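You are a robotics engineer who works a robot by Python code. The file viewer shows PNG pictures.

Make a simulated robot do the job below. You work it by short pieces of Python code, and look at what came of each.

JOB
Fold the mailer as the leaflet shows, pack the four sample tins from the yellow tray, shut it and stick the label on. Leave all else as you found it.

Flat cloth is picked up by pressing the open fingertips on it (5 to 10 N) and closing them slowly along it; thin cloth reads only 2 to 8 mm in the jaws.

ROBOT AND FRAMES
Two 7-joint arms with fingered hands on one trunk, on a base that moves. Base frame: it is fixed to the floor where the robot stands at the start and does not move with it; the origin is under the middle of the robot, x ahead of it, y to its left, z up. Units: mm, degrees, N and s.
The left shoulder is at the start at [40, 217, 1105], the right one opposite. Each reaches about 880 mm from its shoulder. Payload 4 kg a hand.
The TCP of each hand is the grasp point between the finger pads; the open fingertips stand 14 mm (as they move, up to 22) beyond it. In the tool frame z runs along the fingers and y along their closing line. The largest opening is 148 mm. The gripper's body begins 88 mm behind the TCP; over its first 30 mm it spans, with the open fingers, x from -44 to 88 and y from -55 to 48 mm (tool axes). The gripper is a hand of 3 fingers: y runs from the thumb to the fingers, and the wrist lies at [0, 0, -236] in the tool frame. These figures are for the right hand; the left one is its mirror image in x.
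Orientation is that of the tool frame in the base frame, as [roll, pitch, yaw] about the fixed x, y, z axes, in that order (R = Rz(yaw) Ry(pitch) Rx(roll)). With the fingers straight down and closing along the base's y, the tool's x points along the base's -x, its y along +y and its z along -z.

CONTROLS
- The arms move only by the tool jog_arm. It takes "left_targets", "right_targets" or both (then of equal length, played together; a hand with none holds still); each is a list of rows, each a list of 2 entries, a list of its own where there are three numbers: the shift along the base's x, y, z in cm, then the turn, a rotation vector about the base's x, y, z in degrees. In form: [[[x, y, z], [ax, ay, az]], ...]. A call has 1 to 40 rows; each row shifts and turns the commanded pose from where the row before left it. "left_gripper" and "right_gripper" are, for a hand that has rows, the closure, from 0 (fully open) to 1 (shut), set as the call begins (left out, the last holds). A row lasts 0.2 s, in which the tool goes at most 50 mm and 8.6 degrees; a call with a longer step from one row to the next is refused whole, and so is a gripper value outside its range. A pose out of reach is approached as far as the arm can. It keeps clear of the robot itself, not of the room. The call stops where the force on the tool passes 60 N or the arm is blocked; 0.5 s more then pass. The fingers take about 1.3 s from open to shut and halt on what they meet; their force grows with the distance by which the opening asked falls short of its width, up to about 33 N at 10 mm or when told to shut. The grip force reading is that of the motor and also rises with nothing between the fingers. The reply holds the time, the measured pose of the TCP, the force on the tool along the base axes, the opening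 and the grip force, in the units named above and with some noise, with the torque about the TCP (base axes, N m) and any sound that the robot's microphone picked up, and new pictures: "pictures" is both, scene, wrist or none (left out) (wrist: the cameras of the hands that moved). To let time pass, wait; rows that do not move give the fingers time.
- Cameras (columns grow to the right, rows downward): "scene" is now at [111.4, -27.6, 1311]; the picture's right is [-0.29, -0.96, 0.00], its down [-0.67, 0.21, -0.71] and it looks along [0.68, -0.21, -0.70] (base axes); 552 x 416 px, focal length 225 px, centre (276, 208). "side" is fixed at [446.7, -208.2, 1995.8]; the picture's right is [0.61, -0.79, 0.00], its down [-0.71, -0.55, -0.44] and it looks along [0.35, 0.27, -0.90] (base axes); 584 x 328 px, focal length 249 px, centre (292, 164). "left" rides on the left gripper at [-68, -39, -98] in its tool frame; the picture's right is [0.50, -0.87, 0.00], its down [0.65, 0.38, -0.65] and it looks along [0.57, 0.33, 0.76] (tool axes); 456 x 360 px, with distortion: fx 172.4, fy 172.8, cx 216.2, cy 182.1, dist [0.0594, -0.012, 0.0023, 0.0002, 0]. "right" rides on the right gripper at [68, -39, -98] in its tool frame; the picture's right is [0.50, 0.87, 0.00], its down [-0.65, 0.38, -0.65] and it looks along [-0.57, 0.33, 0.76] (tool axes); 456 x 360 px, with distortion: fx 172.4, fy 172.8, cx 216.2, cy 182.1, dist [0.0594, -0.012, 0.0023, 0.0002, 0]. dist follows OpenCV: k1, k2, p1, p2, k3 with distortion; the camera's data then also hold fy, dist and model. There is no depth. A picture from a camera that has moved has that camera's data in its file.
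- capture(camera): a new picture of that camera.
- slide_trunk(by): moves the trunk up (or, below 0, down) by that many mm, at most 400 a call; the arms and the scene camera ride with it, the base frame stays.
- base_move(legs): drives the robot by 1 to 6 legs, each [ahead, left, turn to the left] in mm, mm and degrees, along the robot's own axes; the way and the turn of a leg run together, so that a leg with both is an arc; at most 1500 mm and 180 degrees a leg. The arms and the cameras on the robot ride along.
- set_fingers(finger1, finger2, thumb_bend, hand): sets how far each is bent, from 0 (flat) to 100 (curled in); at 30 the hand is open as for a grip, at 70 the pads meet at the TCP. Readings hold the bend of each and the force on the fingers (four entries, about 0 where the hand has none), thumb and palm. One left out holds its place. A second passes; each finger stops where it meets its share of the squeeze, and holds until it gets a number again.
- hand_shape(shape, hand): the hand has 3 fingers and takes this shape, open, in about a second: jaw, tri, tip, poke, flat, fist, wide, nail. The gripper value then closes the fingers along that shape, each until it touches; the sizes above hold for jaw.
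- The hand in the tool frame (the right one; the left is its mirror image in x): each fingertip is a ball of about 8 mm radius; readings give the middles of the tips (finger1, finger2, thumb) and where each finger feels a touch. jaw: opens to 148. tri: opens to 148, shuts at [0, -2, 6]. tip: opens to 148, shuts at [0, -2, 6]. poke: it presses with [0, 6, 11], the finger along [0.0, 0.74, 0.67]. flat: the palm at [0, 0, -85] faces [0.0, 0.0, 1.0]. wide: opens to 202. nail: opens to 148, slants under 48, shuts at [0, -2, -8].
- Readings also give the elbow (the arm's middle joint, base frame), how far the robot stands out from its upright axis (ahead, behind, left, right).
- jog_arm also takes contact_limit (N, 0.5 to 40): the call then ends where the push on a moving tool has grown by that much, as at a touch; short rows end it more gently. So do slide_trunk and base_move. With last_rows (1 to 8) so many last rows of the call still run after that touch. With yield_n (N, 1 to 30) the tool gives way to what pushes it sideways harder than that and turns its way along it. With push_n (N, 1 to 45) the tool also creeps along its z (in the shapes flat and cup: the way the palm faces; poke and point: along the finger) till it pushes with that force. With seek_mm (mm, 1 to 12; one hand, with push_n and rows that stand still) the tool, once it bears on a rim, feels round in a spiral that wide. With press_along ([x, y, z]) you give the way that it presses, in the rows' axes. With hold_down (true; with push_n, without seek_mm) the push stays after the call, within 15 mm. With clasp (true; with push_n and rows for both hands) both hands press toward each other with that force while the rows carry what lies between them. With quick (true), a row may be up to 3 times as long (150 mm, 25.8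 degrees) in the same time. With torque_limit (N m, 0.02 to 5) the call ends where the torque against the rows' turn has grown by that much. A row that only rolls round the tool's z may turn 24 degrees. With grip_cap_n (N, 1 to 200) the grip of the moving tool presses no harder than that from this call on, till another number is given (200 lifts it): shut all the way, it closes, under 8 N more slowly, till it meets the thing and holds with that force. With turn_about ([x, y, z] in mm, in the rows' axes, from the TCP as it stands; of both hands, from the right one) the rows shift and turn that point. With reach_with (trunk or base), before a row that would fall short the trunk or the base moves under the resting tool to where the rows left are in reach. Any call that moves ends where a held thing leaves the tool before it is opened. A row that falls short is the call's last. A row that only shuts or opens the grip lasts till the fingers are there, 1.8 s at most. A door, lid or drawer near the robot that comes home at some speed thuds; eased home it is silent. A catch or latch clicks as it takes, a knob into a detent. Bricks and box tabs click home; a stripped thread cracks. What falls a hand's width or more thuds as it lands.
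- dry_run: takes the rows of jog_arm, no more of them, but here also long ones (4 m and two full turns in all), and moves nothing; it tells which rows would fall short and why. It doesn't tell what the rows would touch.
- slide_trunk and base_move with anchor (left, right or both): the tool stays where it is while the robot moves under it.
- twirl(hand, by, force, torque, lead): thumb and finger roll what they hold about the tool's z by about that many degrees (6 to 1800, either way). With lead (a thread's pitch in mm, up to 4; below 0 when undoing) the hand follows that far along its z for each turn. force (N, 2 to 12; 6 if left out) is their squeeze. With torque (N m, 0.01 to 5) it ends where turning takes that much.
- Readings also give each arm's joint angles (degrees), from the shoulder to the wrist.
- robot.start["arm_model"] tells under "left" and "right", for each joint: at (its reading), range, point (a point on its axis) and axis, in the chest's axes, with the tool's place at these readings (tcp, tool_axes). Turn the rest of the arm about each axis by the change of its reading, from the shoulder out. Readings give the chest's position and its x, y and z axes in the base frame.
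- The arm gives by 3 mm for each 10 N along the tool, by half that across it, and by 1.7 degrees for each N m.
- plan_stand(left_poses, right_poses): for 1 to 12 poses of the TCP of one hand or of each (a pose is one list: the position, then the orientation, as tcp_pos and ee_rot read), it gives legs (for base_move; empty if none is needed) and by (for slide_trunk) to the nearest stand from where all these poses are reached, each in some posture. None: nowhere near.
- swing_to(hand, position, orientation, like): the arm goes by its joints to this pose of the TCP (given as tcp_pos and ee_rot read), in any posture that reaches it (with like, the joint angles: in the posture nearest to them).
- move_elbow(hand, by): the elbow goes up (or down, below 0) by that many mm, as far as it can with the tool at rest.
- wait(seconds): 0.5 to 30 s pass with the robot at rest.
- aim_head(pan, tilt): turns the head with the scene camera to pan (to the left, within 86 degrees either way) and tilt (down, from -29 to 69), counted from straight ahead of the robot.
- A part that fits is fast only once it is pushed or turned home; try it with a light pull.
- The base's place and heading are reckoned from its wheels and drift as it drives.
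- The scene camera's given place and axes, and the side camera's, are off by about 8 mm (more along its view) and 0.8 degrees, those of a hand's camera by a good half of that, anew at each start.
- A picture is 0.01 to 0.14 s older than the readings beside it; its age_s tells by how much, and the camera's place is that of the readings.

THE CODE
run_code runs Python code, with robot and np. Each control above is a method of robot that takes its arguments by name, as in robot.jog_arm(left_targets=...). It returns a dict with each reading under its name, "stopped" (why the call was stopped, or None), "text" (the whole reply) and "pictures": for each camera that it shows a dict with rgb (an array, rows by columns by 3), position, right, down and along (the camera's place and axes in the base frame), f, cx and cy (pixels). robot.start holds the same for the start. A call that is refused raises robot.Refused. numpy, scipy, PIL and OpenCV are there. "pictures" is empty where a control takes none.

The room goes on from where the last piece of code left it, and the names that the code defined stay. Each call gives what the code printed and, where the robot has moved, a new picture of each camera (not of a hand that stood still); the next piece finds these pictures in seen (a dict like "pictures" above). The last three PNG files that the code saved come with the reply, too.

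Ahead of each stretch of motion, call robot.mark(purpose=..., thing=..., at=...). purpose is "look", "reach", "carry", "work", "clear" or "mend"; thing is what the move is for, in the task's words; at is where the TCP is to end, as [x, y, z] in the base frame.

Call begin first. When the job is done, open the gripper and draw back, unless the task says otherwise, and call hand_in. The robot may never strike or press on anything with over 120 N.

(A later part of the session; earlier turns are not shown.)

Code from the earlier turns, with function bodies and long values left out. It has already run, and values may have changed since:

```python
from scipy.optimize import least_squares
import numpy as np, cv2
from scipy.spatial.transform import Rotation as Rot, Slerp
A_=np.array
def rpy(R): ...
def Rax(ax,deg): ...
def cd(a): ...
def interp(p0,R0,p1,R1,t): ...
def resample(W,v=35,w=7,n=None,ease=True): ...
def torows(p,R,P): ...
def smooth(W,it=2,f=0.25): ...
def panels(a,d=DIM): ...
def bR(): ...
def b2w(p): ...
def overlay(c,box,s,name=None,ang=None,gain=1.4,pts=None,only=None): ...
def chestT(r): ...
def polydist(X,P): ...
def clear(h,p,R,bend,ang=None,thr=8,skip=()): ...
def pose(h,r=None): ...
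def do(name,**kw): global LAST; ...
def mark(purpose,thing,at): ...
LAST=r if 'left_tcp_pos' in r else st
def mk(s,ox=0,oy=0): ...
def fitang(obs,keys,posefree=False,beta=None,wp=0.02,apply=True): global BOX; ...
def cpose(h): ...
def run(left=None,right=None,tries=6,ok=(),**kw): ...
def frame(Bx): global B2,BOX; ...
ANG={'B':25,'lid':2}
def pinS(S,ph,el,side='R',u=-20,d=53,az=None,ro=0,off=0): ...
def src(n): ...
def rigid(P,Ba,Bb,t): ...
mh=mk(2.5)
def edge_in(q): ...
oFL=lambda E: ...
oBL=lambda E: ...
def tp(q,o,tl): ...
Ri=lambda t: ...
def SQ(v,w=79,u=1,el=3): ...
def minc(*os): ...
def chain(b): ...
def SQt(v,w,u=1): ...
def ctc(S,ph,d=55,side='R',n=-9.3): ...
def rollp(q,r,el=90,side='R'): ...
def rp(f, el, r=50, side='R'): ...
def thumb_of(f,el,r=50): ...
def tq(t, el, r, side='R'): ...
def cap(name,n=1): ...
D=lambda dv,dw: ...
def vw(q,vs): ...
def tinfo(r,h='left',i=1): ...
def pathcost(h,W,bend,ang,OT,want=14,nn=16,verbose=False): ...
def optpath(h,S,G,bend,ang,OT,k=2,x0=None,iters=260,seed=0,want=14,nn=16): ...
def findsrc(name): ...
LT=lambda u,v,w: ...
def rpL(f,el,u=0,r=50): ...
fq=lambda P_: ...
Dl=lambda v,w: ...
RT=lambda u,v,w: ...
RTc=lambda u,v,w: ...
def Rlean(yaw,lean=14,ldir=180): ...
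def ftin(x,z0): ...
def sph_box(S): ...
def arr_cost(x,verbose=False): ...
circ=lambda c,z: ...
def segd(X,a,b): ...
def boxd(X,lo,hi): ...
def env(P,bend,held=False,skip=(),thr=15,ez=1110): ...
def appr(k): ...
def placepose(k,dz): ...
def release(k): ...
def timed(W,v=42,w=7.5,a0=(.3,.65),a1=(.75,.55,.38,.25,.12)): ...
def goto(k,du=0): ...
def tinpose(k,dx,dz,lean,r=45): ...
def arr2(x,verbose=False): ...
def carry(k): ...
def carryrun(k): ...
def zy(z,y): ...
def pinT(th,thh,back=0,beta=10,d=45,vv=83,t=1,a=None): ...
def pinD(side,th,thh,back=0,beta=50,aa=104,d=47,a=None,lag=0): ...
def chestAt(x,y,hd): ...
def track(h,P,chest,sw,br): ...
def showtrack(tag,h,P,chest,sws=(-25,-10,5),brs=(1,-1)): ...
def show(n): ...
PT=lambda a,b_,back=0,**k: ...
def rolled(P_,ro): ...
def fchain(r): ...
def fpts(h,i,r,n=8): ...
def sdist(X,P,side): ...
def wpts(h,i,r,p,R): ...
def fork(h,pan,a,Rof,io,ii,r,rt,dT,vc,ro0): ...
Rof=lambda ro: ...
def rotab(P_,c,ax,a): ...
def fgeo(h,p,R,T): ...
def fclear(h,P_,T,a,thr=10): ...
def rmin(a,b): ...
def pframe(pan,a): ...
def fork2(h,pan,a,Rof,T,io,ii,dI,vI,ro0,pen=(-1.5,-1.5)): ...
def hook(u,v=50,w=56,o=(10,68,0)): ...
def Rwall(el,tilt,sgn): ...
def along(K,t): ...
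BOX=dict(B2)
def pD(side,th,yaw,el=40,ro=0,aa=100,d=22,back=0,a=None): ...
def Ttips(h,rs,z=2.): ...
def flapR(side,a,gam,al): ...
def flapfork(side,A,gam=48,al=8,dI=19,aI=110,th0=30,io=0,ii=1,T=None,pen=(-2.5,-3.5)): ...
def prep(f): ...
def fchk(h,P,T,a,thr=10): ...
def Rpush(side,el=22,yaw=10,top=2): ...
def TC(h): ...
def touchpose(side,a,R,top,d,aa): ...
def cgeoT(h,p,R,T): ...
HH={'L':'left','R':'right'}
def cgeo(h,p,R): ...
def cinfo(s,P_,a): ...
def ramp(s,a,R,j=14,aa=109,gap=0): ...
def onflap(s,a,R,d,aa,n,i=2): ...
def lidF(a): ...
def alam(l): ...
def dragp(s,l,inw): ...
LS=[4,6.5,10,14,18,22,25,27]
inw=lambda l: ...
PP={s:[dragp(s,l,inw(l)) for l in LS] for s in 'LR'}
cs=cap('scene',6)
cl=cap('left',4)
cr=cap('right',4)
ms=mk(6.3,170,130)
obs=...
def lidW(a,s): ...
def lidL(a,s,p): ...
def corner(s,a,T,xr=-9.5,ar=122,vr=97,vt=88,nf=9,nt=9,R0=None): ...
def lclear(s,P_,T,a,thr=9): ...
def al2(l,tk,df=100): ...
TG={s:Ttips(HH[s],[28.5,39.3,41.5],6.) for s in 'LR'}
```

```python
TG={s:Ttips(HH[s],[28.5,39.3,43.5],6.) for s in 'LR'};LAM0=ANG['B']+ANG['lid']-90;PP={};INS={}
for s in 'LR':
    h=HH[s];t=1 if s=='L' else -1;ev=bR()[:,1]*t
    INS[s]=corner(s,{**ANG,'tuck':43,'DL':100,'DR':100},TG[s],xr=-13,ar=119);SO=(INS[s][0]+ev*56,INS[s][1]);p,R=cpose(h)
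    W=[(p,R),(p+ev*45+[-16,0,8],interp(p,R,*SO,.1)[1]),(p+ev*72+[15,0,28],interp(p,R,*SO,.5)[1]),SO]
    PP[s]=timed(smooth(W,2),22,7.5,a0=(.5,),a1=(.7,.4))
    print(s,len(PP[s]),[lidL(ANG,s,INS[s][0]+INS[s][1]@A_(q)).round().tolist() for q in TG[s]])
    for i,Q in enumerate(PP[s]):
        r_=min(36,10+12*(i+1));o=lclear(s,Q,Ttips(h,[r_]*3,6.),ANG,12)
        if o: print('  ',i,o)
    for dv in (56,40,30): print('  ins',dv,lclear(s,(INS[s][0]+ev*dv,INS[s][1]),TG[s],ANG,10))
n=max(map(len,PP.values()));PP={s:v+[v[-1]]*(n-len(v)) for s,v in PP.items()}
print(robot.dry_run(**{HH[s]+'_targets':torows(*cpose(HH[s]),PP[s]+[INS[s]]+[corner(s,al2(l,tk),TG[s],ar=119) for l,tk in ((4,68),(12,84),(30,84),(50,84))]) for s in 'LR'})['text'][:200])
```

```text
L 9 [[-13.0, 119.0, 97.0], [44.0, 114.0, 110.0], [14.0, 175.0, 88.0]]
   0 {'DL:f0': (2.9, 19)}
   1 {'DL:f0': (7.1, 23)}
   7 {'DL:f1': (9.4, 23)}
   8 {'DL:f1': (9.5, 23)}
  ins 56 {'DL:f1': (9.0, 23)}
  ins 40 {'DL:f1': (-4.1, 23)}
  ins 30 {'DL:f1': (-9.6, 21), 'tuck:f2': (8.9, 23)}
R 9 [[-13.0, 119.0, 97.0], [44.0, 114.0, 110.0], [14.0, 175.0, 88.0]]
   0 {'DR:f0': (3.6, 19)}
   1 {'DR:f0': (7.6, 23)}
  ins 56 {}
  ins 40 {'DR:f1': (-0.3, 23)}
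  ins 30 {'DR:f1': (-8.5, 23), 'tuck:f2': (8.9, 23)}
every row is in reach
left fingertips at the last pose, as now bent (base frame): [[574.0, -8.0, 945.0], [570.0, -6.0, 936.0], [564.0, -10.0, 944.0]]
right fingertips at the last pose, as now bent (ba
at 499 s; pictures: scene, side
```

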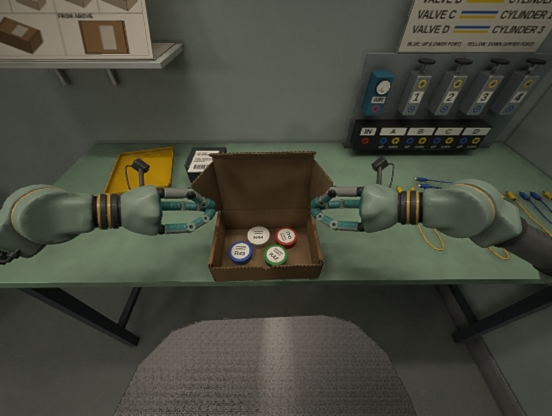

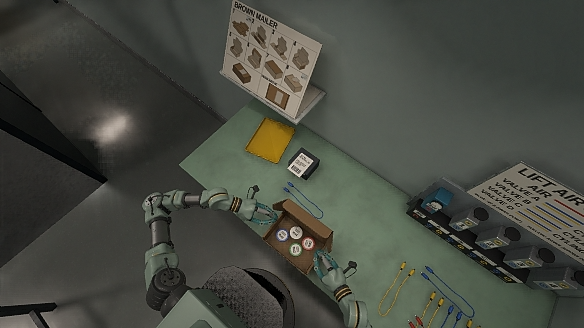

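```python
PP={}
for s in 'LR':
    h=HH[s];t=1 if s=='L' else -1;ev=bR()[:,1]*t;SO=(INS[s][0]+ev*58,INS[s][1]);p,R=cpose(h)
    W=[(p,R),(p+ev*44+[-28,0,6],interp(p,R,*SO,.1)[1]),(p+ev*78+[12,0,28],interp(p,R,*SO,.5)[1]),SO]
    PP[s]=timed(smooth(W,2),24,7.5,a0=(.6,),a1=(.7,.4))
n=max(map(len,PP.values()));PP={s:v+[v[-1]]*(n-len(v)) for s,v in PP.items()}
mark('mend','mailer lid and dust flaps',INS['R'][0])
r=run(left=PP['L'],right=PP['R'],check=True,tries=2,left_gripper=0.62,right_gripper=0.62)
for h in('left','right'): r=do('set_fingers',hand=h,finger1=59,finger2=54,thumb_bend=51)
print(r['left_fingertips'],r['right_fingertips'],r['left_bend'],r['right_bend'])
cs=cap('scene',6);cl=cap('left',4);cr=cap('right',4)
overlay(cs,(170,115,350,290),6.3,'s.png',only=['F','B','lid','tuck','SL','SR','DL','DR'])
overlay(cl,(0,0,456,360),2.5,'l.png',only=['F','B','lid','tuck','DL','SL'],gain=2)
overlay(cr,(0,0,456,360),2.5,'r.png',only=['F','B','lid','tuck','DR','SR'],gain=1.7)
```

```text
t 501.2 stopped: None
  left p [676.9, 54.7, 1013.1] rot [-103.9, -3.1, 167.8] F [-0.8, -0.2, -0.2] T [0.01, 0.05, 0.01] w 56.2 gf 0.0 bend [55.0, 55.0, 55.0] ff [0.1, 0.0, 0.0, 0.0, 0.0, 0.0]
    q [65.6, 42.8, -48.5, 72.6, -74.2, 106.5, -103.5] elbow [457.8, 341.9, 1004.3] tips(box) [[108.2, 155.3, 189.8], [46.9, 167.5, 193.3], [77.4, 148.7, 243.7]]
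  right p [673.5, -269.9, 1011.6] rot [-103.8, 3.0, 11.4] F [0.1, 0.4, 0.2] T [0.0, 0.0, -0.01] w 54.9 gf 0.1 bend [55.0, 55.0, 55.0] ff [0.0, 0.0, 0.1, 0.1, 0.0, 0.0]
    q [64.7, 44.1, -48.4, 74.3, -72.9, 104.7, -102.3] elbow [454.6, -560.0, 1006.4] tips(box) [[106.3, -154.9, 187.8], [45.3, -167.0, 191.1], [75.8, -147.4, 242.1]]
  >> left joints allow a turn about the tool's z of: [70.0, -290.0]
  >> right joints allow a turn about the tool's z of: [290.0, -70.0]
   cmd-meas left [-1.4 -0.3 -1. ] 0.2
   cmd-meas right [ 0.3 -0.3  0.5] 0.2
[[-24.3, 14.7, 6.0], [32.1, 19.6, 6.5], [0.2, -43.6, 6.3]] [[25.1, 13.8, 6.0], [-32.5, 18.8, 6.7], [-0.2, -41.8, 6.4]] [59.0, 54.0, 51.0] [59.0, 54.0, 52.0]
at 503 s; pictures: scene, right, left, side, s.png, l.png, r.png
```

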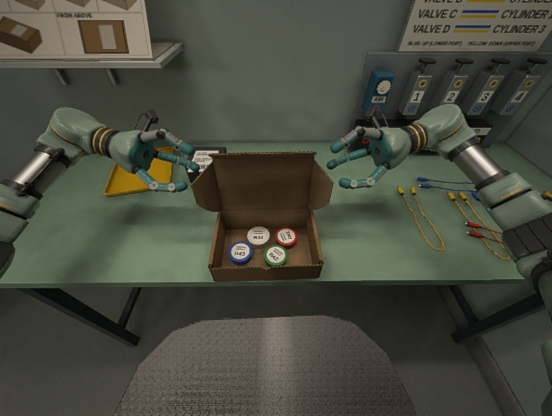

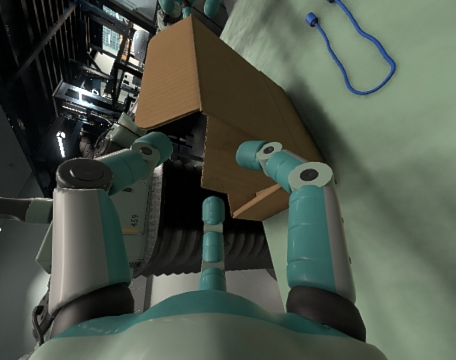

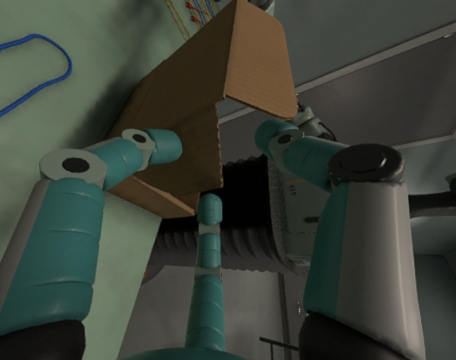

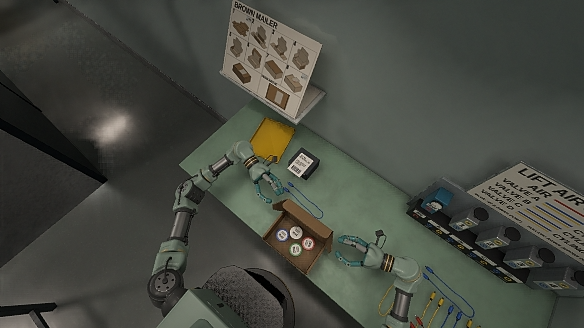

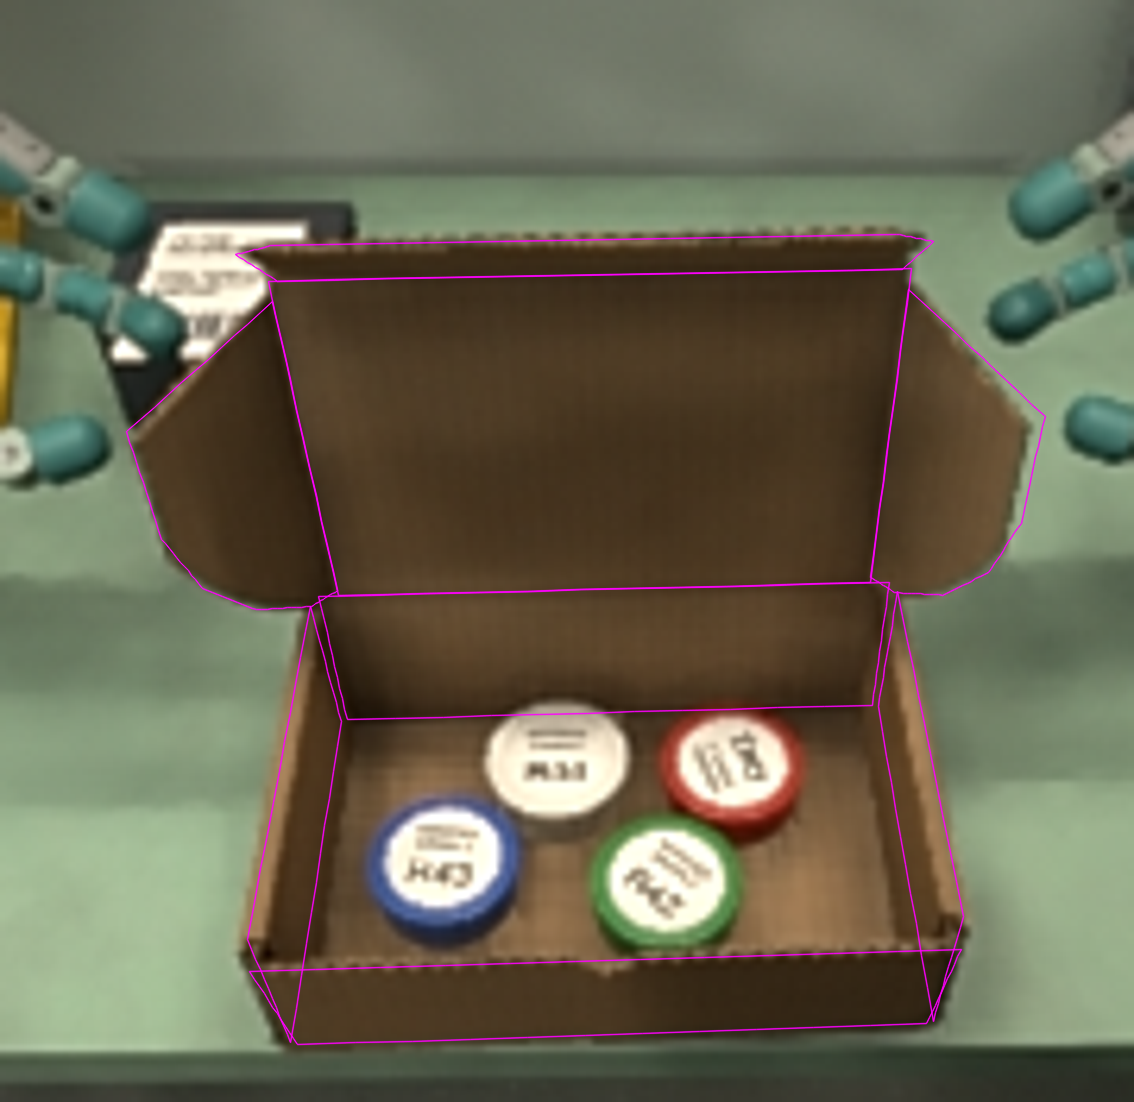

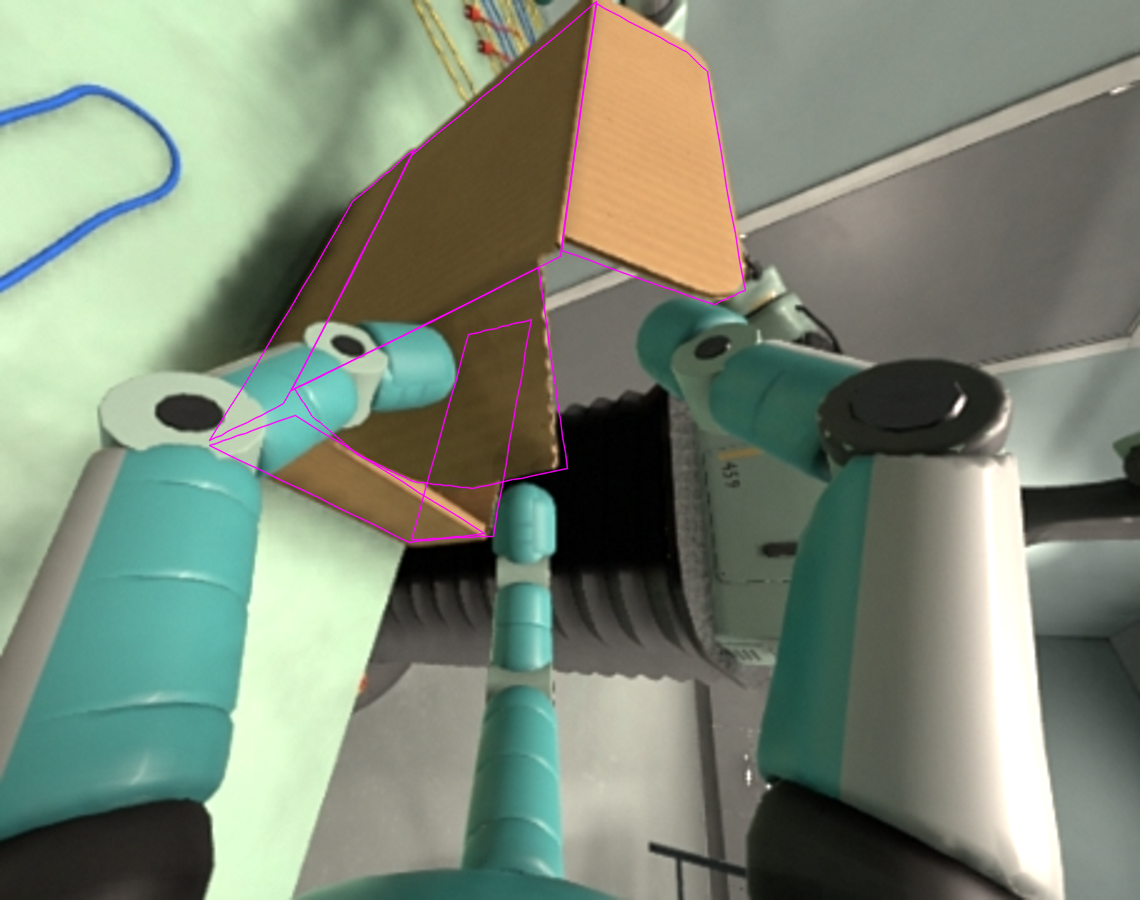

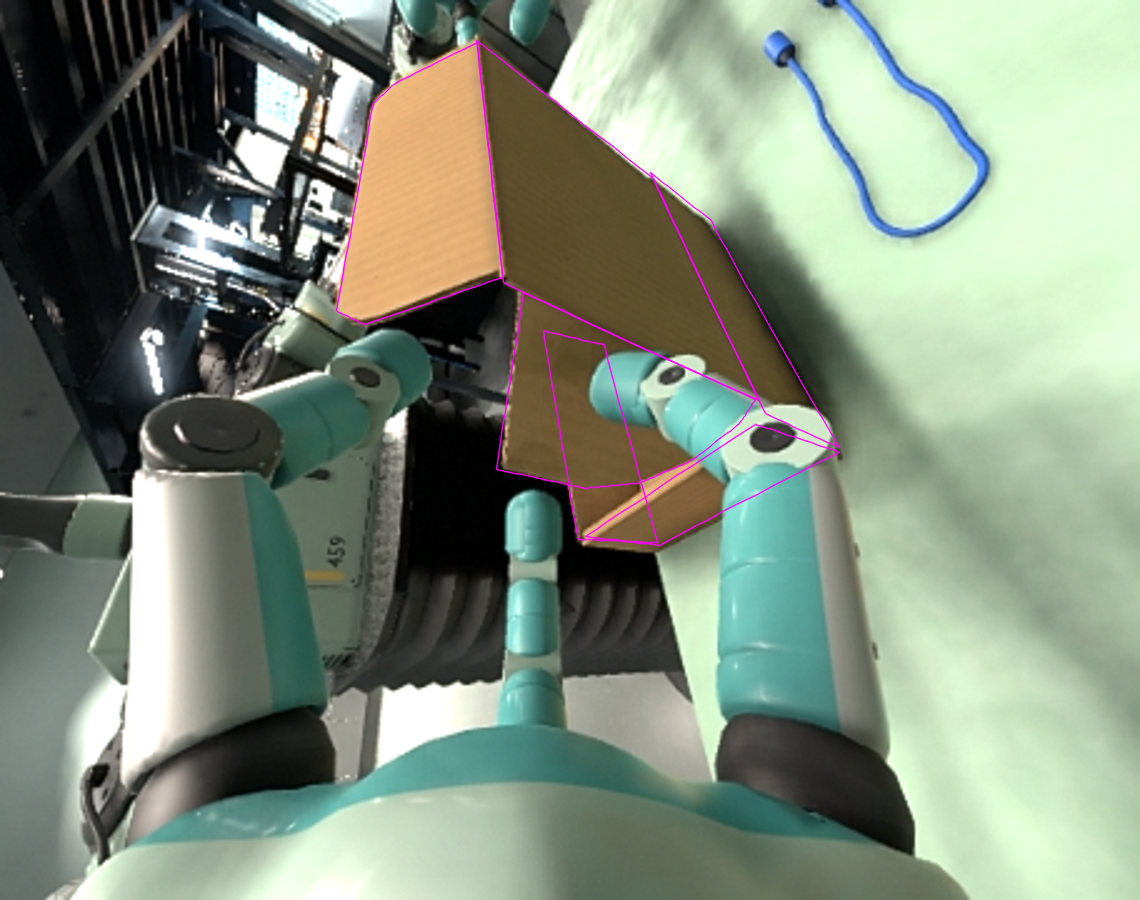

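```python
cs=cap('scene',3);cl=cap('left',3);cr=cap('right',3)
overlay(cs,(170,115,350,290),6.3,'a.png')
overlay(cl,(0,0,456,360),2.5,'b.png')
overlay(cr,(0,0,456,360),2.5,'c.png')
```

```text
at 503 s; pictures: a.png, b.png, c.png
```

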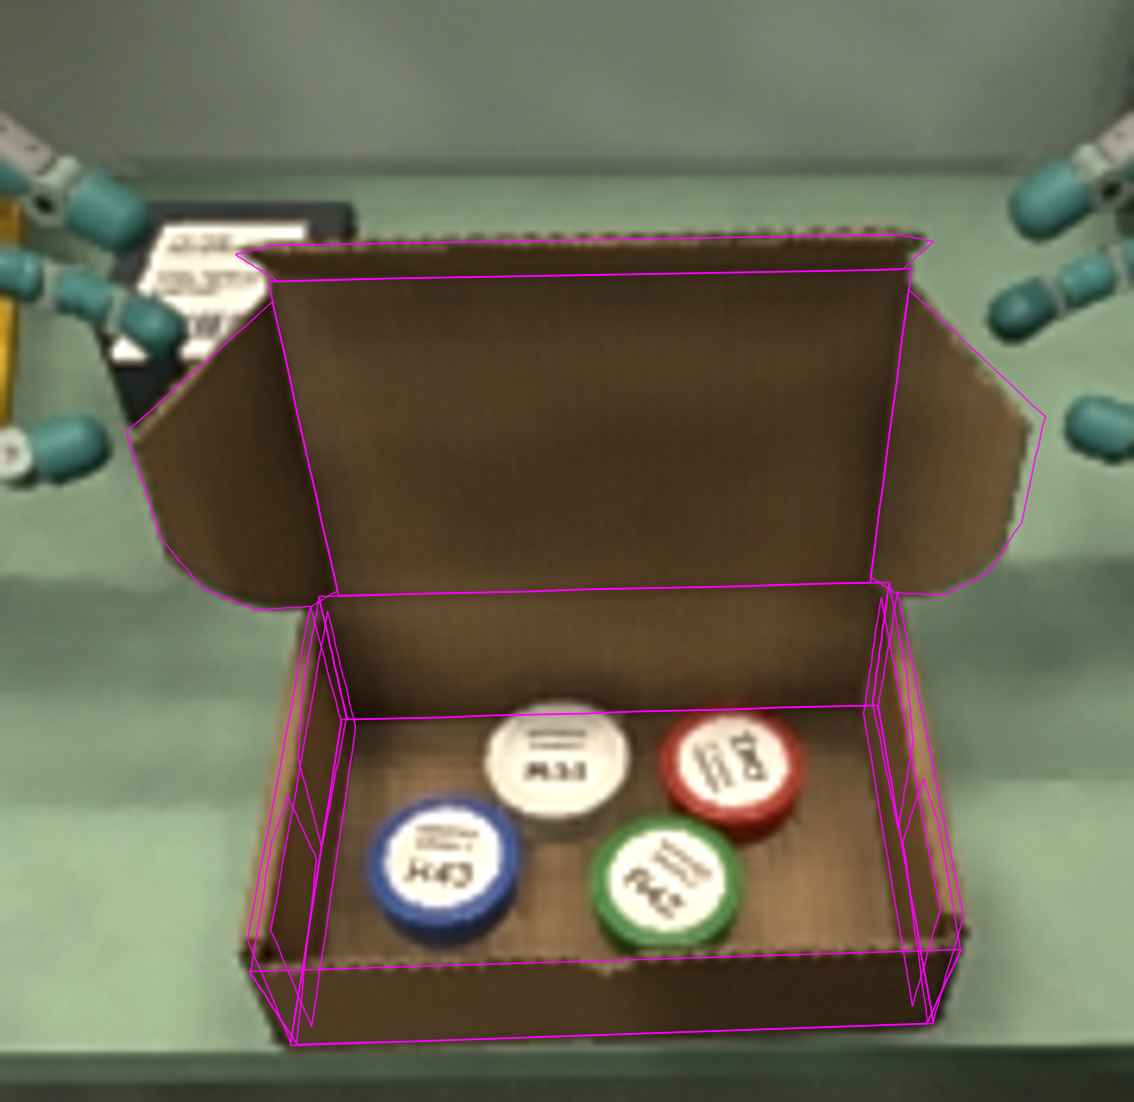

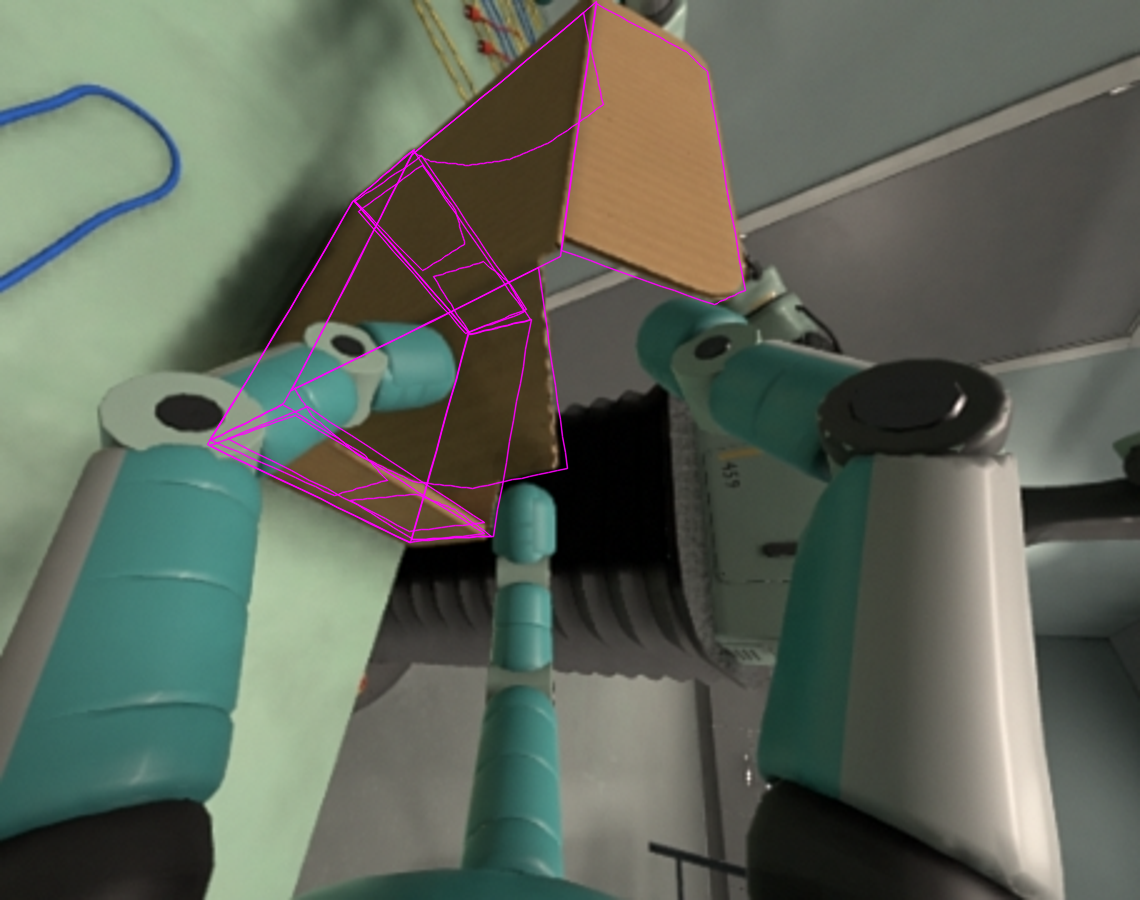

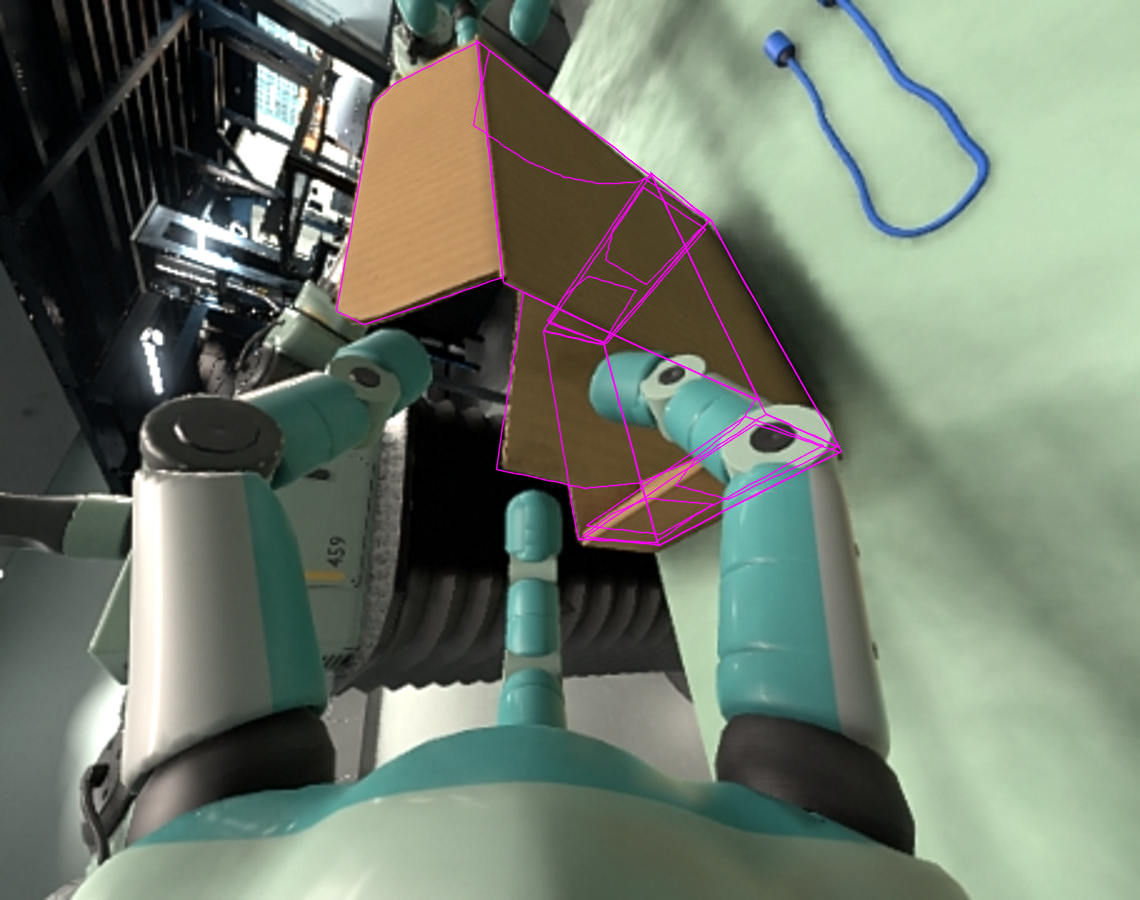

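```python
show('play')
aI={**ANG,'tuck':43,'DL':100,'DR':100}
TT={s:A_(LAST[HH[s]+'_fingertips'],float) for s in 'LR'}
for s in 'LR':
    P=corner(s,aI,TT[s],xr=-13,ar=119);h=HH[s]
    print(s,'now',pose(h)[0],rpy(pose(h)[1]),'cmd',cpose(h)[0],'INS',INS[s][0].round(1),rpy(INS[s][1]),'new',P[0].round(1),rpy(P[1]))
    print('  now tips lid',[lidL(ANG,s,pose(h)[0]+pose(h)[1]@t).round(1).tolist() for t in TT[s]])
    print('  INS tips lid',[lidL(ANG,s,P[0]+P[1]@t).round(1).tolist() for t in TT[s]])
    print('  ',lclear(s,P,TT[s],{**ANG,'DL':100,'DR':100}))
```

```text
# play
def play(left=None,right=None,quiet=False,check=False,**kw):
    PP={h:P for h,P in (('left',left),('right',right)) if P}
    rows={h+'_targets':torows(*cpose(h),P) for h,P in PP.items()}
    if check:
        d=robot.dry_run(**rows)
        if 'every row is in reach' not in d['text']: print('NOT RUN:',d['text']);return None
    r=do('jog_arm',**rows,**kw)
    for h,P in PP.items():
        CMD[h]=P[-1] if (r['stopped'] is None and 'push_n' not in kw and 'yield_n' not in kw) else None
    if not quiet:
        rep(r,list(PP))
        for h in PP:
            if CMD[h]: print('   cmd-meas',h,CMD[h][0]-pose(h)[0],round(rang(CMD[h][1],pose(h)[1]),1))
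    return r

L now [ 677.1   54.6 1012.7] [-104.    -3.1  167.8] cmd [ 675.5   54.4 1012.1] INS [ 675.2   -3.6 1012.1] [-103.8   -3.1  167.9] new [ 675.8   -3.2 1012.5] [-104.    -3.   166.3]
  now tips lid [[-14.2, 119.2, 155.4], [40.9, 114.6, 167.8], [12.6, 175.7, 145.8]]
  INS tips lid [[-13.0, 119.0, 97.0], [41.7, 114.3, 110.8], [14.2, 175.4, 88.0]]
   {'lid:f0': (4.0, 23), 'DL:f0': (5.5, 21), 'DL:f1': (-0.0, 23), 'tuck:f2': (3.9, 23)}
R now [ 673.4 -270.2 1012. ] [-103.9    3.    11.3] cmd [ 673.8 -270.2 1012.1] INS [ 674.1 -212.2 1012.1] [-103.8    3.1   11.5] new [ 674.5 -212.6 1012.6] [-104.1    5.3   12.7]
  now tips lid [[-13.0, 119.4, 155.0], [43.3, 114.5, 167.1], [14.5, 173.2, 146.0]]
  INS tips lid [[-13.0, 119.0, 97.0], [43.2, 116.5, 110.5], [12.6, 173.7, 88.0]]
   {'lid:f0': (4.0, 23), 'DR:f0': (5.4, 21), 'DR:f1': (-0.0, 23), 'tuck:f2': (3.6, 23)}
at 503 s; pictures: none, as the robot has not moved
```

```python
mark('work','mailer dust flaps',INS['L'][0])
P={s:resample([cpose(HH[s]),INS[s]],n=8) for s in 'LR'}
r=run(left=P['L'],right=P['R'],check=True,tries=8)
cs=cap('scene',3);cl=cap('left',3);cr=cap('right',3)
aa={**ANG,'DL':100,'DR':100}
overlay(cs,(170,115,350,290),6.3,'a.png',ang=aa)
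overlay(cl,(0,0,456,360),2.5,'b.png',ang=aa)
overlay(cr,(0,0,456,360),2.5,'c.png',ang=aa)
```

```text
t 505.2 stopped: None
  left p [676.2, -2.7, 1013.1] rot [-104.1, -3.1, 167.7] F [-1.0, 1.4, 0.8] T [-0.03, 0.02, -0.05] w 46.9 gf 1.0 bend [59.0, 55.0, 51.0] ff [0.1, 1.7, 0.0, 0.0, 0.1, 0.1]
    q [64.7, 38.1, -47.8, 77.5, -74.4, 98.1, -94.8] elbow [474.7, 317.6, 994.2] tips(box) [[101.1, 98.1, 193.1], [47.3, 111.1, 192.3], [77.1, 88.4, 250.8]]
  right p [673.1, -213.2, 1011.5] rot [-104.0, 3.3, 11.6] F [-0.1, -1.8, 0.6] T [-0.04, 0.02, 0.06] w 47.7 gf 0.7 bend [59.0, 55.0, 50.0] ff [0.1, 1.6, 0.1, 0.1, 0.1, 0.1]
    q [63.9, 39.4, -47.7, 79.2, -73.2, 96.2, -93.5] elbow [468.7, -535.3, 991.4] tips(box) [[99.8, -97.9, 192.2], [43.8, -110.9, 191.4], [75.4, -89.9, 249.9]]
  >> left_touch: [-, [33.3, 14.8, 14.5], -]
  >> right_touch: [-, [-29.8, 21.1, 14.4], -]
  >> left joints allow a turn about the tool's z of: [70.0, -310.0]
  >> right joints allow a turn about the tool's z of: [310.0, -80.0]
   cmd-meas left [-1.  -0.9 -1. ] 0.4
   cmd-meas right [1.  1.  0.6] 0.3
at 505 s; pictures: scene, right, left, side, a.png, b.png, c.png
```

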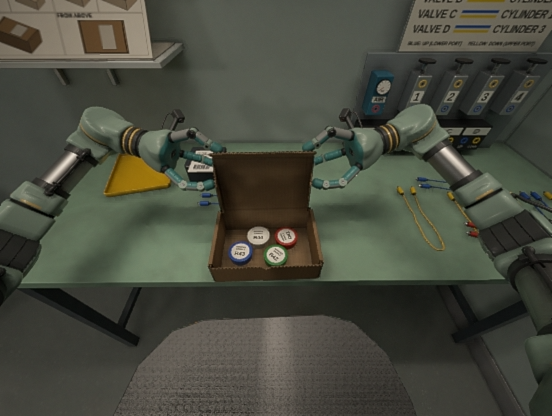

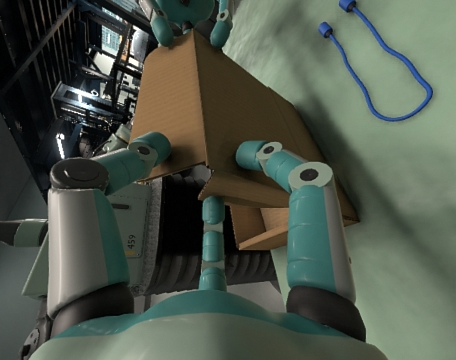

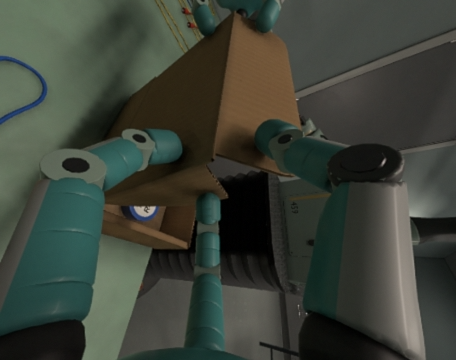

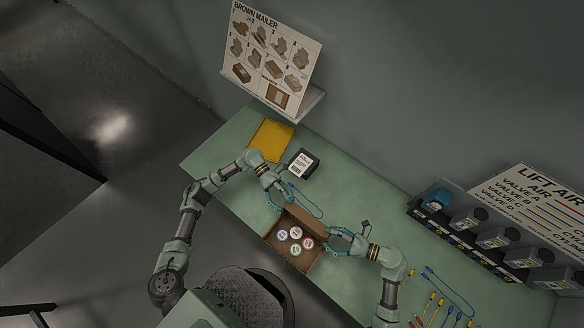

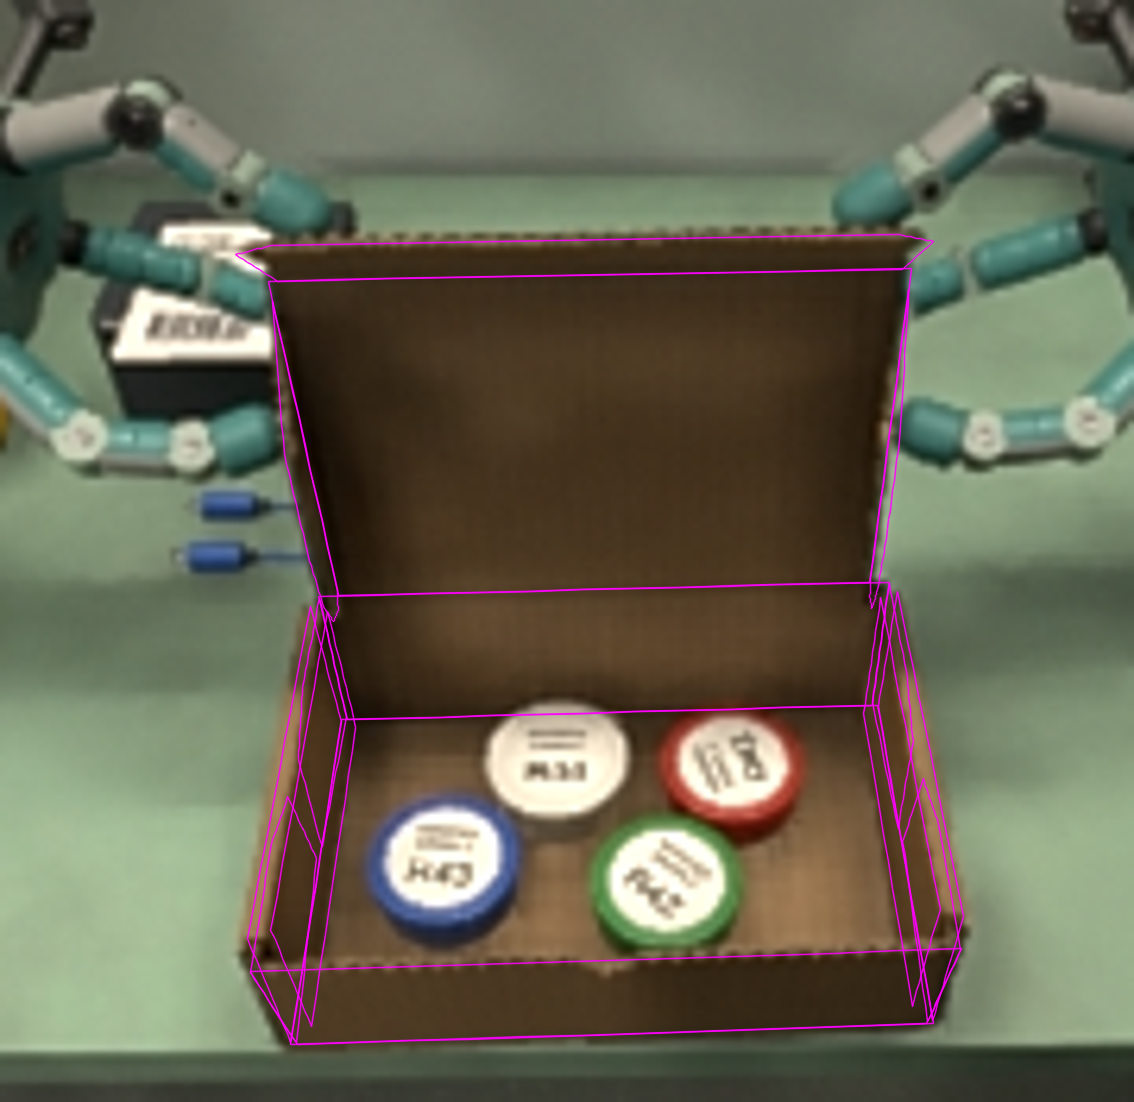

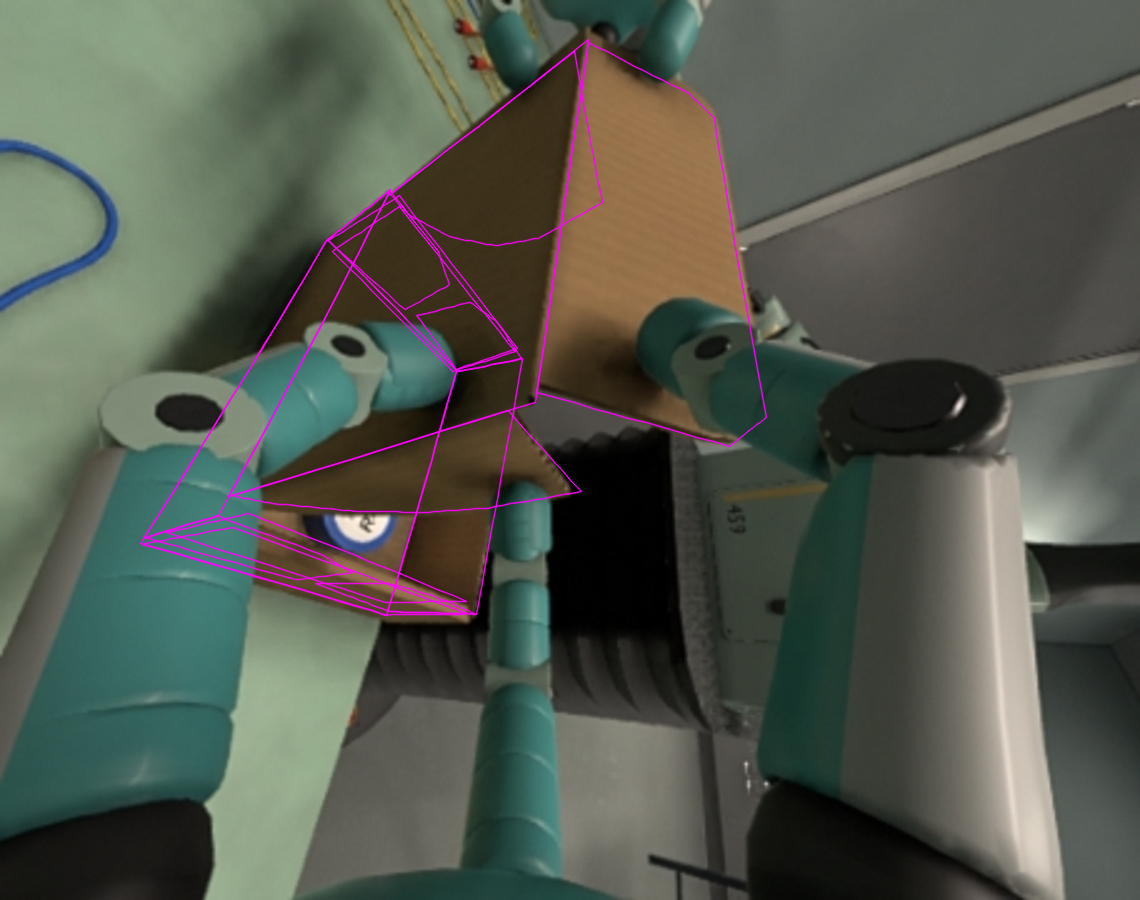

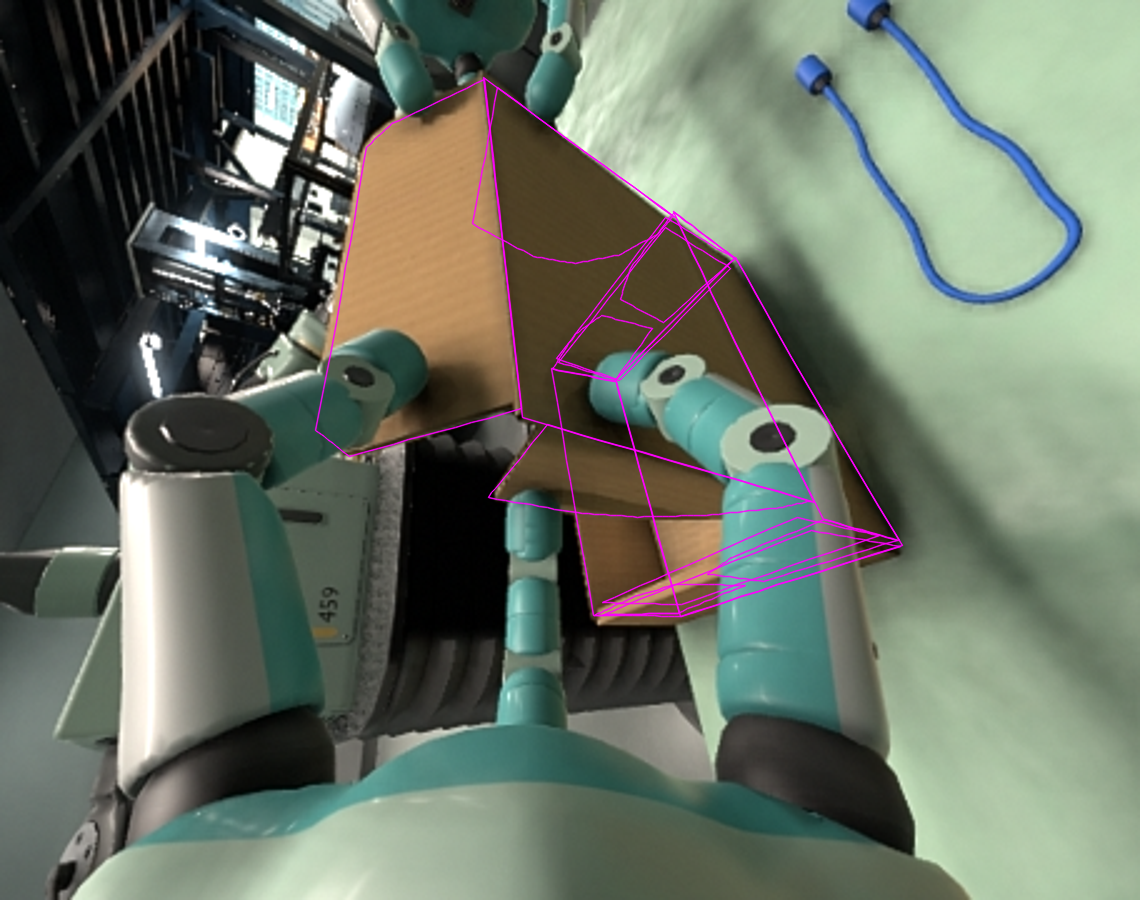

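```python
ANG.update(DL=98,DR=100)
TT={s:A_(LAST[HH[s]+'_fingertips'],float) for s in 'LR'}
print(TT)
SEQ=[(-3,52),(4,68),(12,84),(21,84),(30,84),(40,84),(50,84)]
PS={s:[corner(s,al2(l,tk),TT[s],ar=119) for l,tk in SEQ] for s in 'LR'}
for s in 'LR':
    for (l,tk),P in zip(SEQ,PS[s]):
        a=al2(l,tk);Pt,ot,dt,_,nt=pframe('tuck',a)
        print(s,l,tk,P[0].round(1),rpy(P[1]),[lidL(a,s,P[0]+P[1]@t).round(0).tolist() for t in TT[s]],'d_thumb',round((P[0]+P[1]@TT[s][2]-ot)@dt,1),lclear(s,P,TT[s],a,4))
```

```text
{'L': array([[-24.3,  14.7,   6. ],
       [ 30.9,  18.7,   5.4],
       [  0.2, -43.6,   6.3]]), 'R': array([[ 25.1,  13.8,   6. ],
       [-32.3,  18.1,   5.9],
       [ -0.5, -43.9,   4.9]])}
L -3 52 [ 671.6   -3.5 1011.5] [-104.1   -0.4  167.3] [[-10.0, 119.0, 97.0], [44.0, 113.0, 110.0], [20.0, 174.0, 88.0]] d_thumb 32.6 {'lid:f0': (0.5, 23), 'DL:f0': (2.1, 21), 'DL:f1': (-0.0, 23), 'tuck:f2': (-0.1, 21)}
L 4 68 [ 649.4   -3.3 1005.5] [-108.1   15.8  166.4] [[-10.0, 119.0, 97.0], [42.0, 104.0, 111.0], [29.0, 168.0, 88.0]] d_thumb 34.9 {'lid:f0': (0.5, 23), 'DL:f0': (2.0, 21), 'DL:f1': (0.0, 23), 'tuck:f2': (0.0, 23)}
L 12 84 [629.7  -3.  995.4] [-114.1   34.   163.3] [[-9.0, 119.0, 97.0], [38.0, 95.0, 111.0], [38.0, 160.0, 88.0]] d_thumb 38.9 {'lid:f0': (0.4, 21), 'DL:f0': (1.8, 21), 'DL:f1': (0.0, 23), 'tuck:f2': (-0.0, 23)}
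L 21 84 [611.8  -2.9 987.2] [-117.5   42.6  161.2] [[-9.0, 119.0, 97.0], [38.0, 95.0, 111.0], [38.0, 160.0, 88.0]] d_thumb 38.9 {'lid:f0': (0.4, 21), 'DL:f0': (1.8, 21), 'DL:f1': (-0.0, 23), 'tuck:f2': (-0.0, 23)}
L 30 84 [595.4  -2.8 976.2] [-122.    51.1  157.9] [[-9.0, 119.0, 97.0], [38.0, 95.0, 111.0], [38.0, 160.0, 88.0]] d_thumb 38.9 {'lid:f0': (0.4, 21), 'DL:f0': (1.8, 21), 'DL:f1': (0.0, 23), 'tuck:f2': (-0.0, 23)}
L 40 84 [579.5  -2.7 961.2] [-129.5   60.2  151.7] [[-9.0, 119.0, 97.0], [38.0, 95.0, 111.0], [38.0, 160.0, 88.0]] d_thumb 38.9 {'lid:f0': (0.4, 21), 'DL:f0': (1.8, 21), 'DL:f1': (-0.0, 23), 'tuck:f2': (-0.0, 23)}
L 50 84 [566.4  -2.6 943.7] [-142.3   68.5  140.1] [[-9.0, 119.0, 97.0], [38.0, 95.0, 111.0], [38.0, 160.0, 88.0]] d_thumb 38.9 {'lid:f0': (0.4, 21), 'DL:f0': (1.8, 21), 'DL:f1': (-0.0, 23), 'tuck:f2': (0.0, 23)}
R -3 52 [ 669.9 -212.  1011.2] [-105.4    1.4   11.5] [[-10.0, 119.0, 97.0], [46.0, 113.0, 110.0], [20.0, 174.0, 88.0]] d_thumb 32.5 {'lid:f0': (0.5, 23), 'DR:f0': (2.0, 21), 'DR:f1': (-0.0, 23), 'tuck:f2': (-0.0, 21)}
R 4 68 [ 647.8 -212.  1005. ] [-109.1  -14.8   12.2] [[-10.0, 119.0, 97.0], [45.0, 104.0, 110.0], [29.0, 168.0, 88.0]] d_thumb 34.7 {'lid:f0': (0.5, 23), 'DR:f0': (1.9, 21), 'DR:f1': (-0.0, 23), 'tuck:f2': (0.0, 23)}
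R 12 84 [ 628.3 -212.1  994.8] [-114.7  -33.1   15. ] [[-9.0, 119.0, 97.0], [41.0, 94.0, 111.0], [38.0, 160.0, 88.0]] d_thumb 38.8 {'lid:f0': (0.3, 21), 'DR:f0': (1.7, 21), 'DR:f1': (-0.0, 23), 'tuck:f2': (-0.0, 23)}
R 21 84 [ 610.5 -212.   986.5] [-117.9  -41.7   17. ] [[-9.0, 119.0, 97.0], [41.0, 94.0, 111.0], [38.0, 160.0, 88.0]] d_thumb 38.8 {'lid:f0': (0.3, 21), 'DR:f0': (1.7, 21), 'DR:f1': (-0.0, 23), 'tuck:f2': (0.0, 23)}
R 30 84 [ 594.2 -211.9  975.5] [-122.1  -50.3   20. ] [[-9.0, 119.0, 97.0], [41.0, 94.0, 111.0], [38.0, 160.0, 88.0]] d_thumb 38.8 {'lid:f0': (0.3, 21), 'DR:f0': (1.7, 21), 'DR:f1': (-0.0, 23), 'tuck:f2': (0.0, 23)}
R 40 84 [ 578.4 -211.8  960.5] [-128.9  -59.5   25.6] [[-9.0, 119.0, 97.0], [41.0, 94.0, 111.0], [38.0, 160.0, 88.0]] d_thumb 38.8 {'lid:f0': (0.3, 21), 'DR:f0': (1.7, 21), 'DR:f1': (-0.0, 23), 'tuck:f2': (-0.0, 23)}
R 50 84 [ 565.4 -211.7  943. ] [-140.6  -68.1   36.1] [[-9.0, 119.0, 97.0], [41.0, 94.0, 111.0], [38.0, 160.0, 88.0]] d_thumb 38.8 {'lid:f0': (0.3, 21), 'DR:f0': (1.7, 21), 'DR:f1': (-0.0, 23), 'tuck:f2': (0.0, 23)}
at 505 s; pictures: none, as the robot has not moved
```

```python
mark('work','mailer lid',PS['L'][1][0])
P={s:resample([cpose(HH[s])]+PS[s][:2],n=8) for s in 'LR'}
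r=run(left=P['L'],right=P['R'],check=True,tries=8)
cs=cap('scene',3);cl=cap('left',3);cr=cap('right',3)
aa=al2(4,68)
overlay(cs,(170,115,350,290),6.3,'a.png',ang=aa)
overlay(cl,(0,0,456,360),2.5,'b.png',ang=aa)
overlay(cr,(0,0,456,360),2.5,'c.png',ang=aa)
```

```text
t 507.5 stopped: None
  left p [649.3, -3.9, 1007.1] rot [-108.5, 15.9, 166.1] F [-1.2, 1.2, -0.2] T [0.08, 0.02, -0.07] w 46.8 gf 0.8 bend [59.0, 53.0, 51.0] ff [0.1, 2.3, 0.0, 0.0, 0.1, 0.0]
    q [60.1, 42.6, -43.9, 90.8, -76.8, 89.3, -102.3] elbow [448.3, 345.1, 982.5] tips(box) [[78.5, 96.3, 195.5], [27.5, 109.6, 172.7], [36.4, 87.2, 241.9]]
  right p [646.6, -213.4, 1005.8] rot [-109.3, -14.4, 12.1] F [-0.5, -1.7, 1.5] T [-0.02, 0.09, 0.03] w 47.7 gf 1.5 bend [59.0, 55.0, 51.0] ff [0.0, 1.3, 0.0, 0.0, 1.4, 0.1]
    q [59.7, 44.4, -44.3, 93.3, -76.4, 86.7, -98.4] elbow [442.2, -565.9, 986.2] tips(box) [[77.3, -98.6, 194.5], [25.9, -111.5, 176.5], [36.6, -87.4, 241.3]]
  >> left_touch: [-, [29.6, 26.8, 17.5], -]
  >> right_touch: [-, [-27.2, 22.1, 15.2], [-3.4, -39.0, 8.0]]
  >> left joints allow a turn about the tool's z of: [70.0, -330.0]
  >> right joints allow a turn about the tool's z of: [320.0, -70.0]
   cmd-meas left [ 0.1  0.6 -1.6] 0.5
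   cmd-meas right [ 1.2  1.4 -0.8] 0.4
at 508 s; pictures: scene, right, left, side, a.png, b.png, c.png
```

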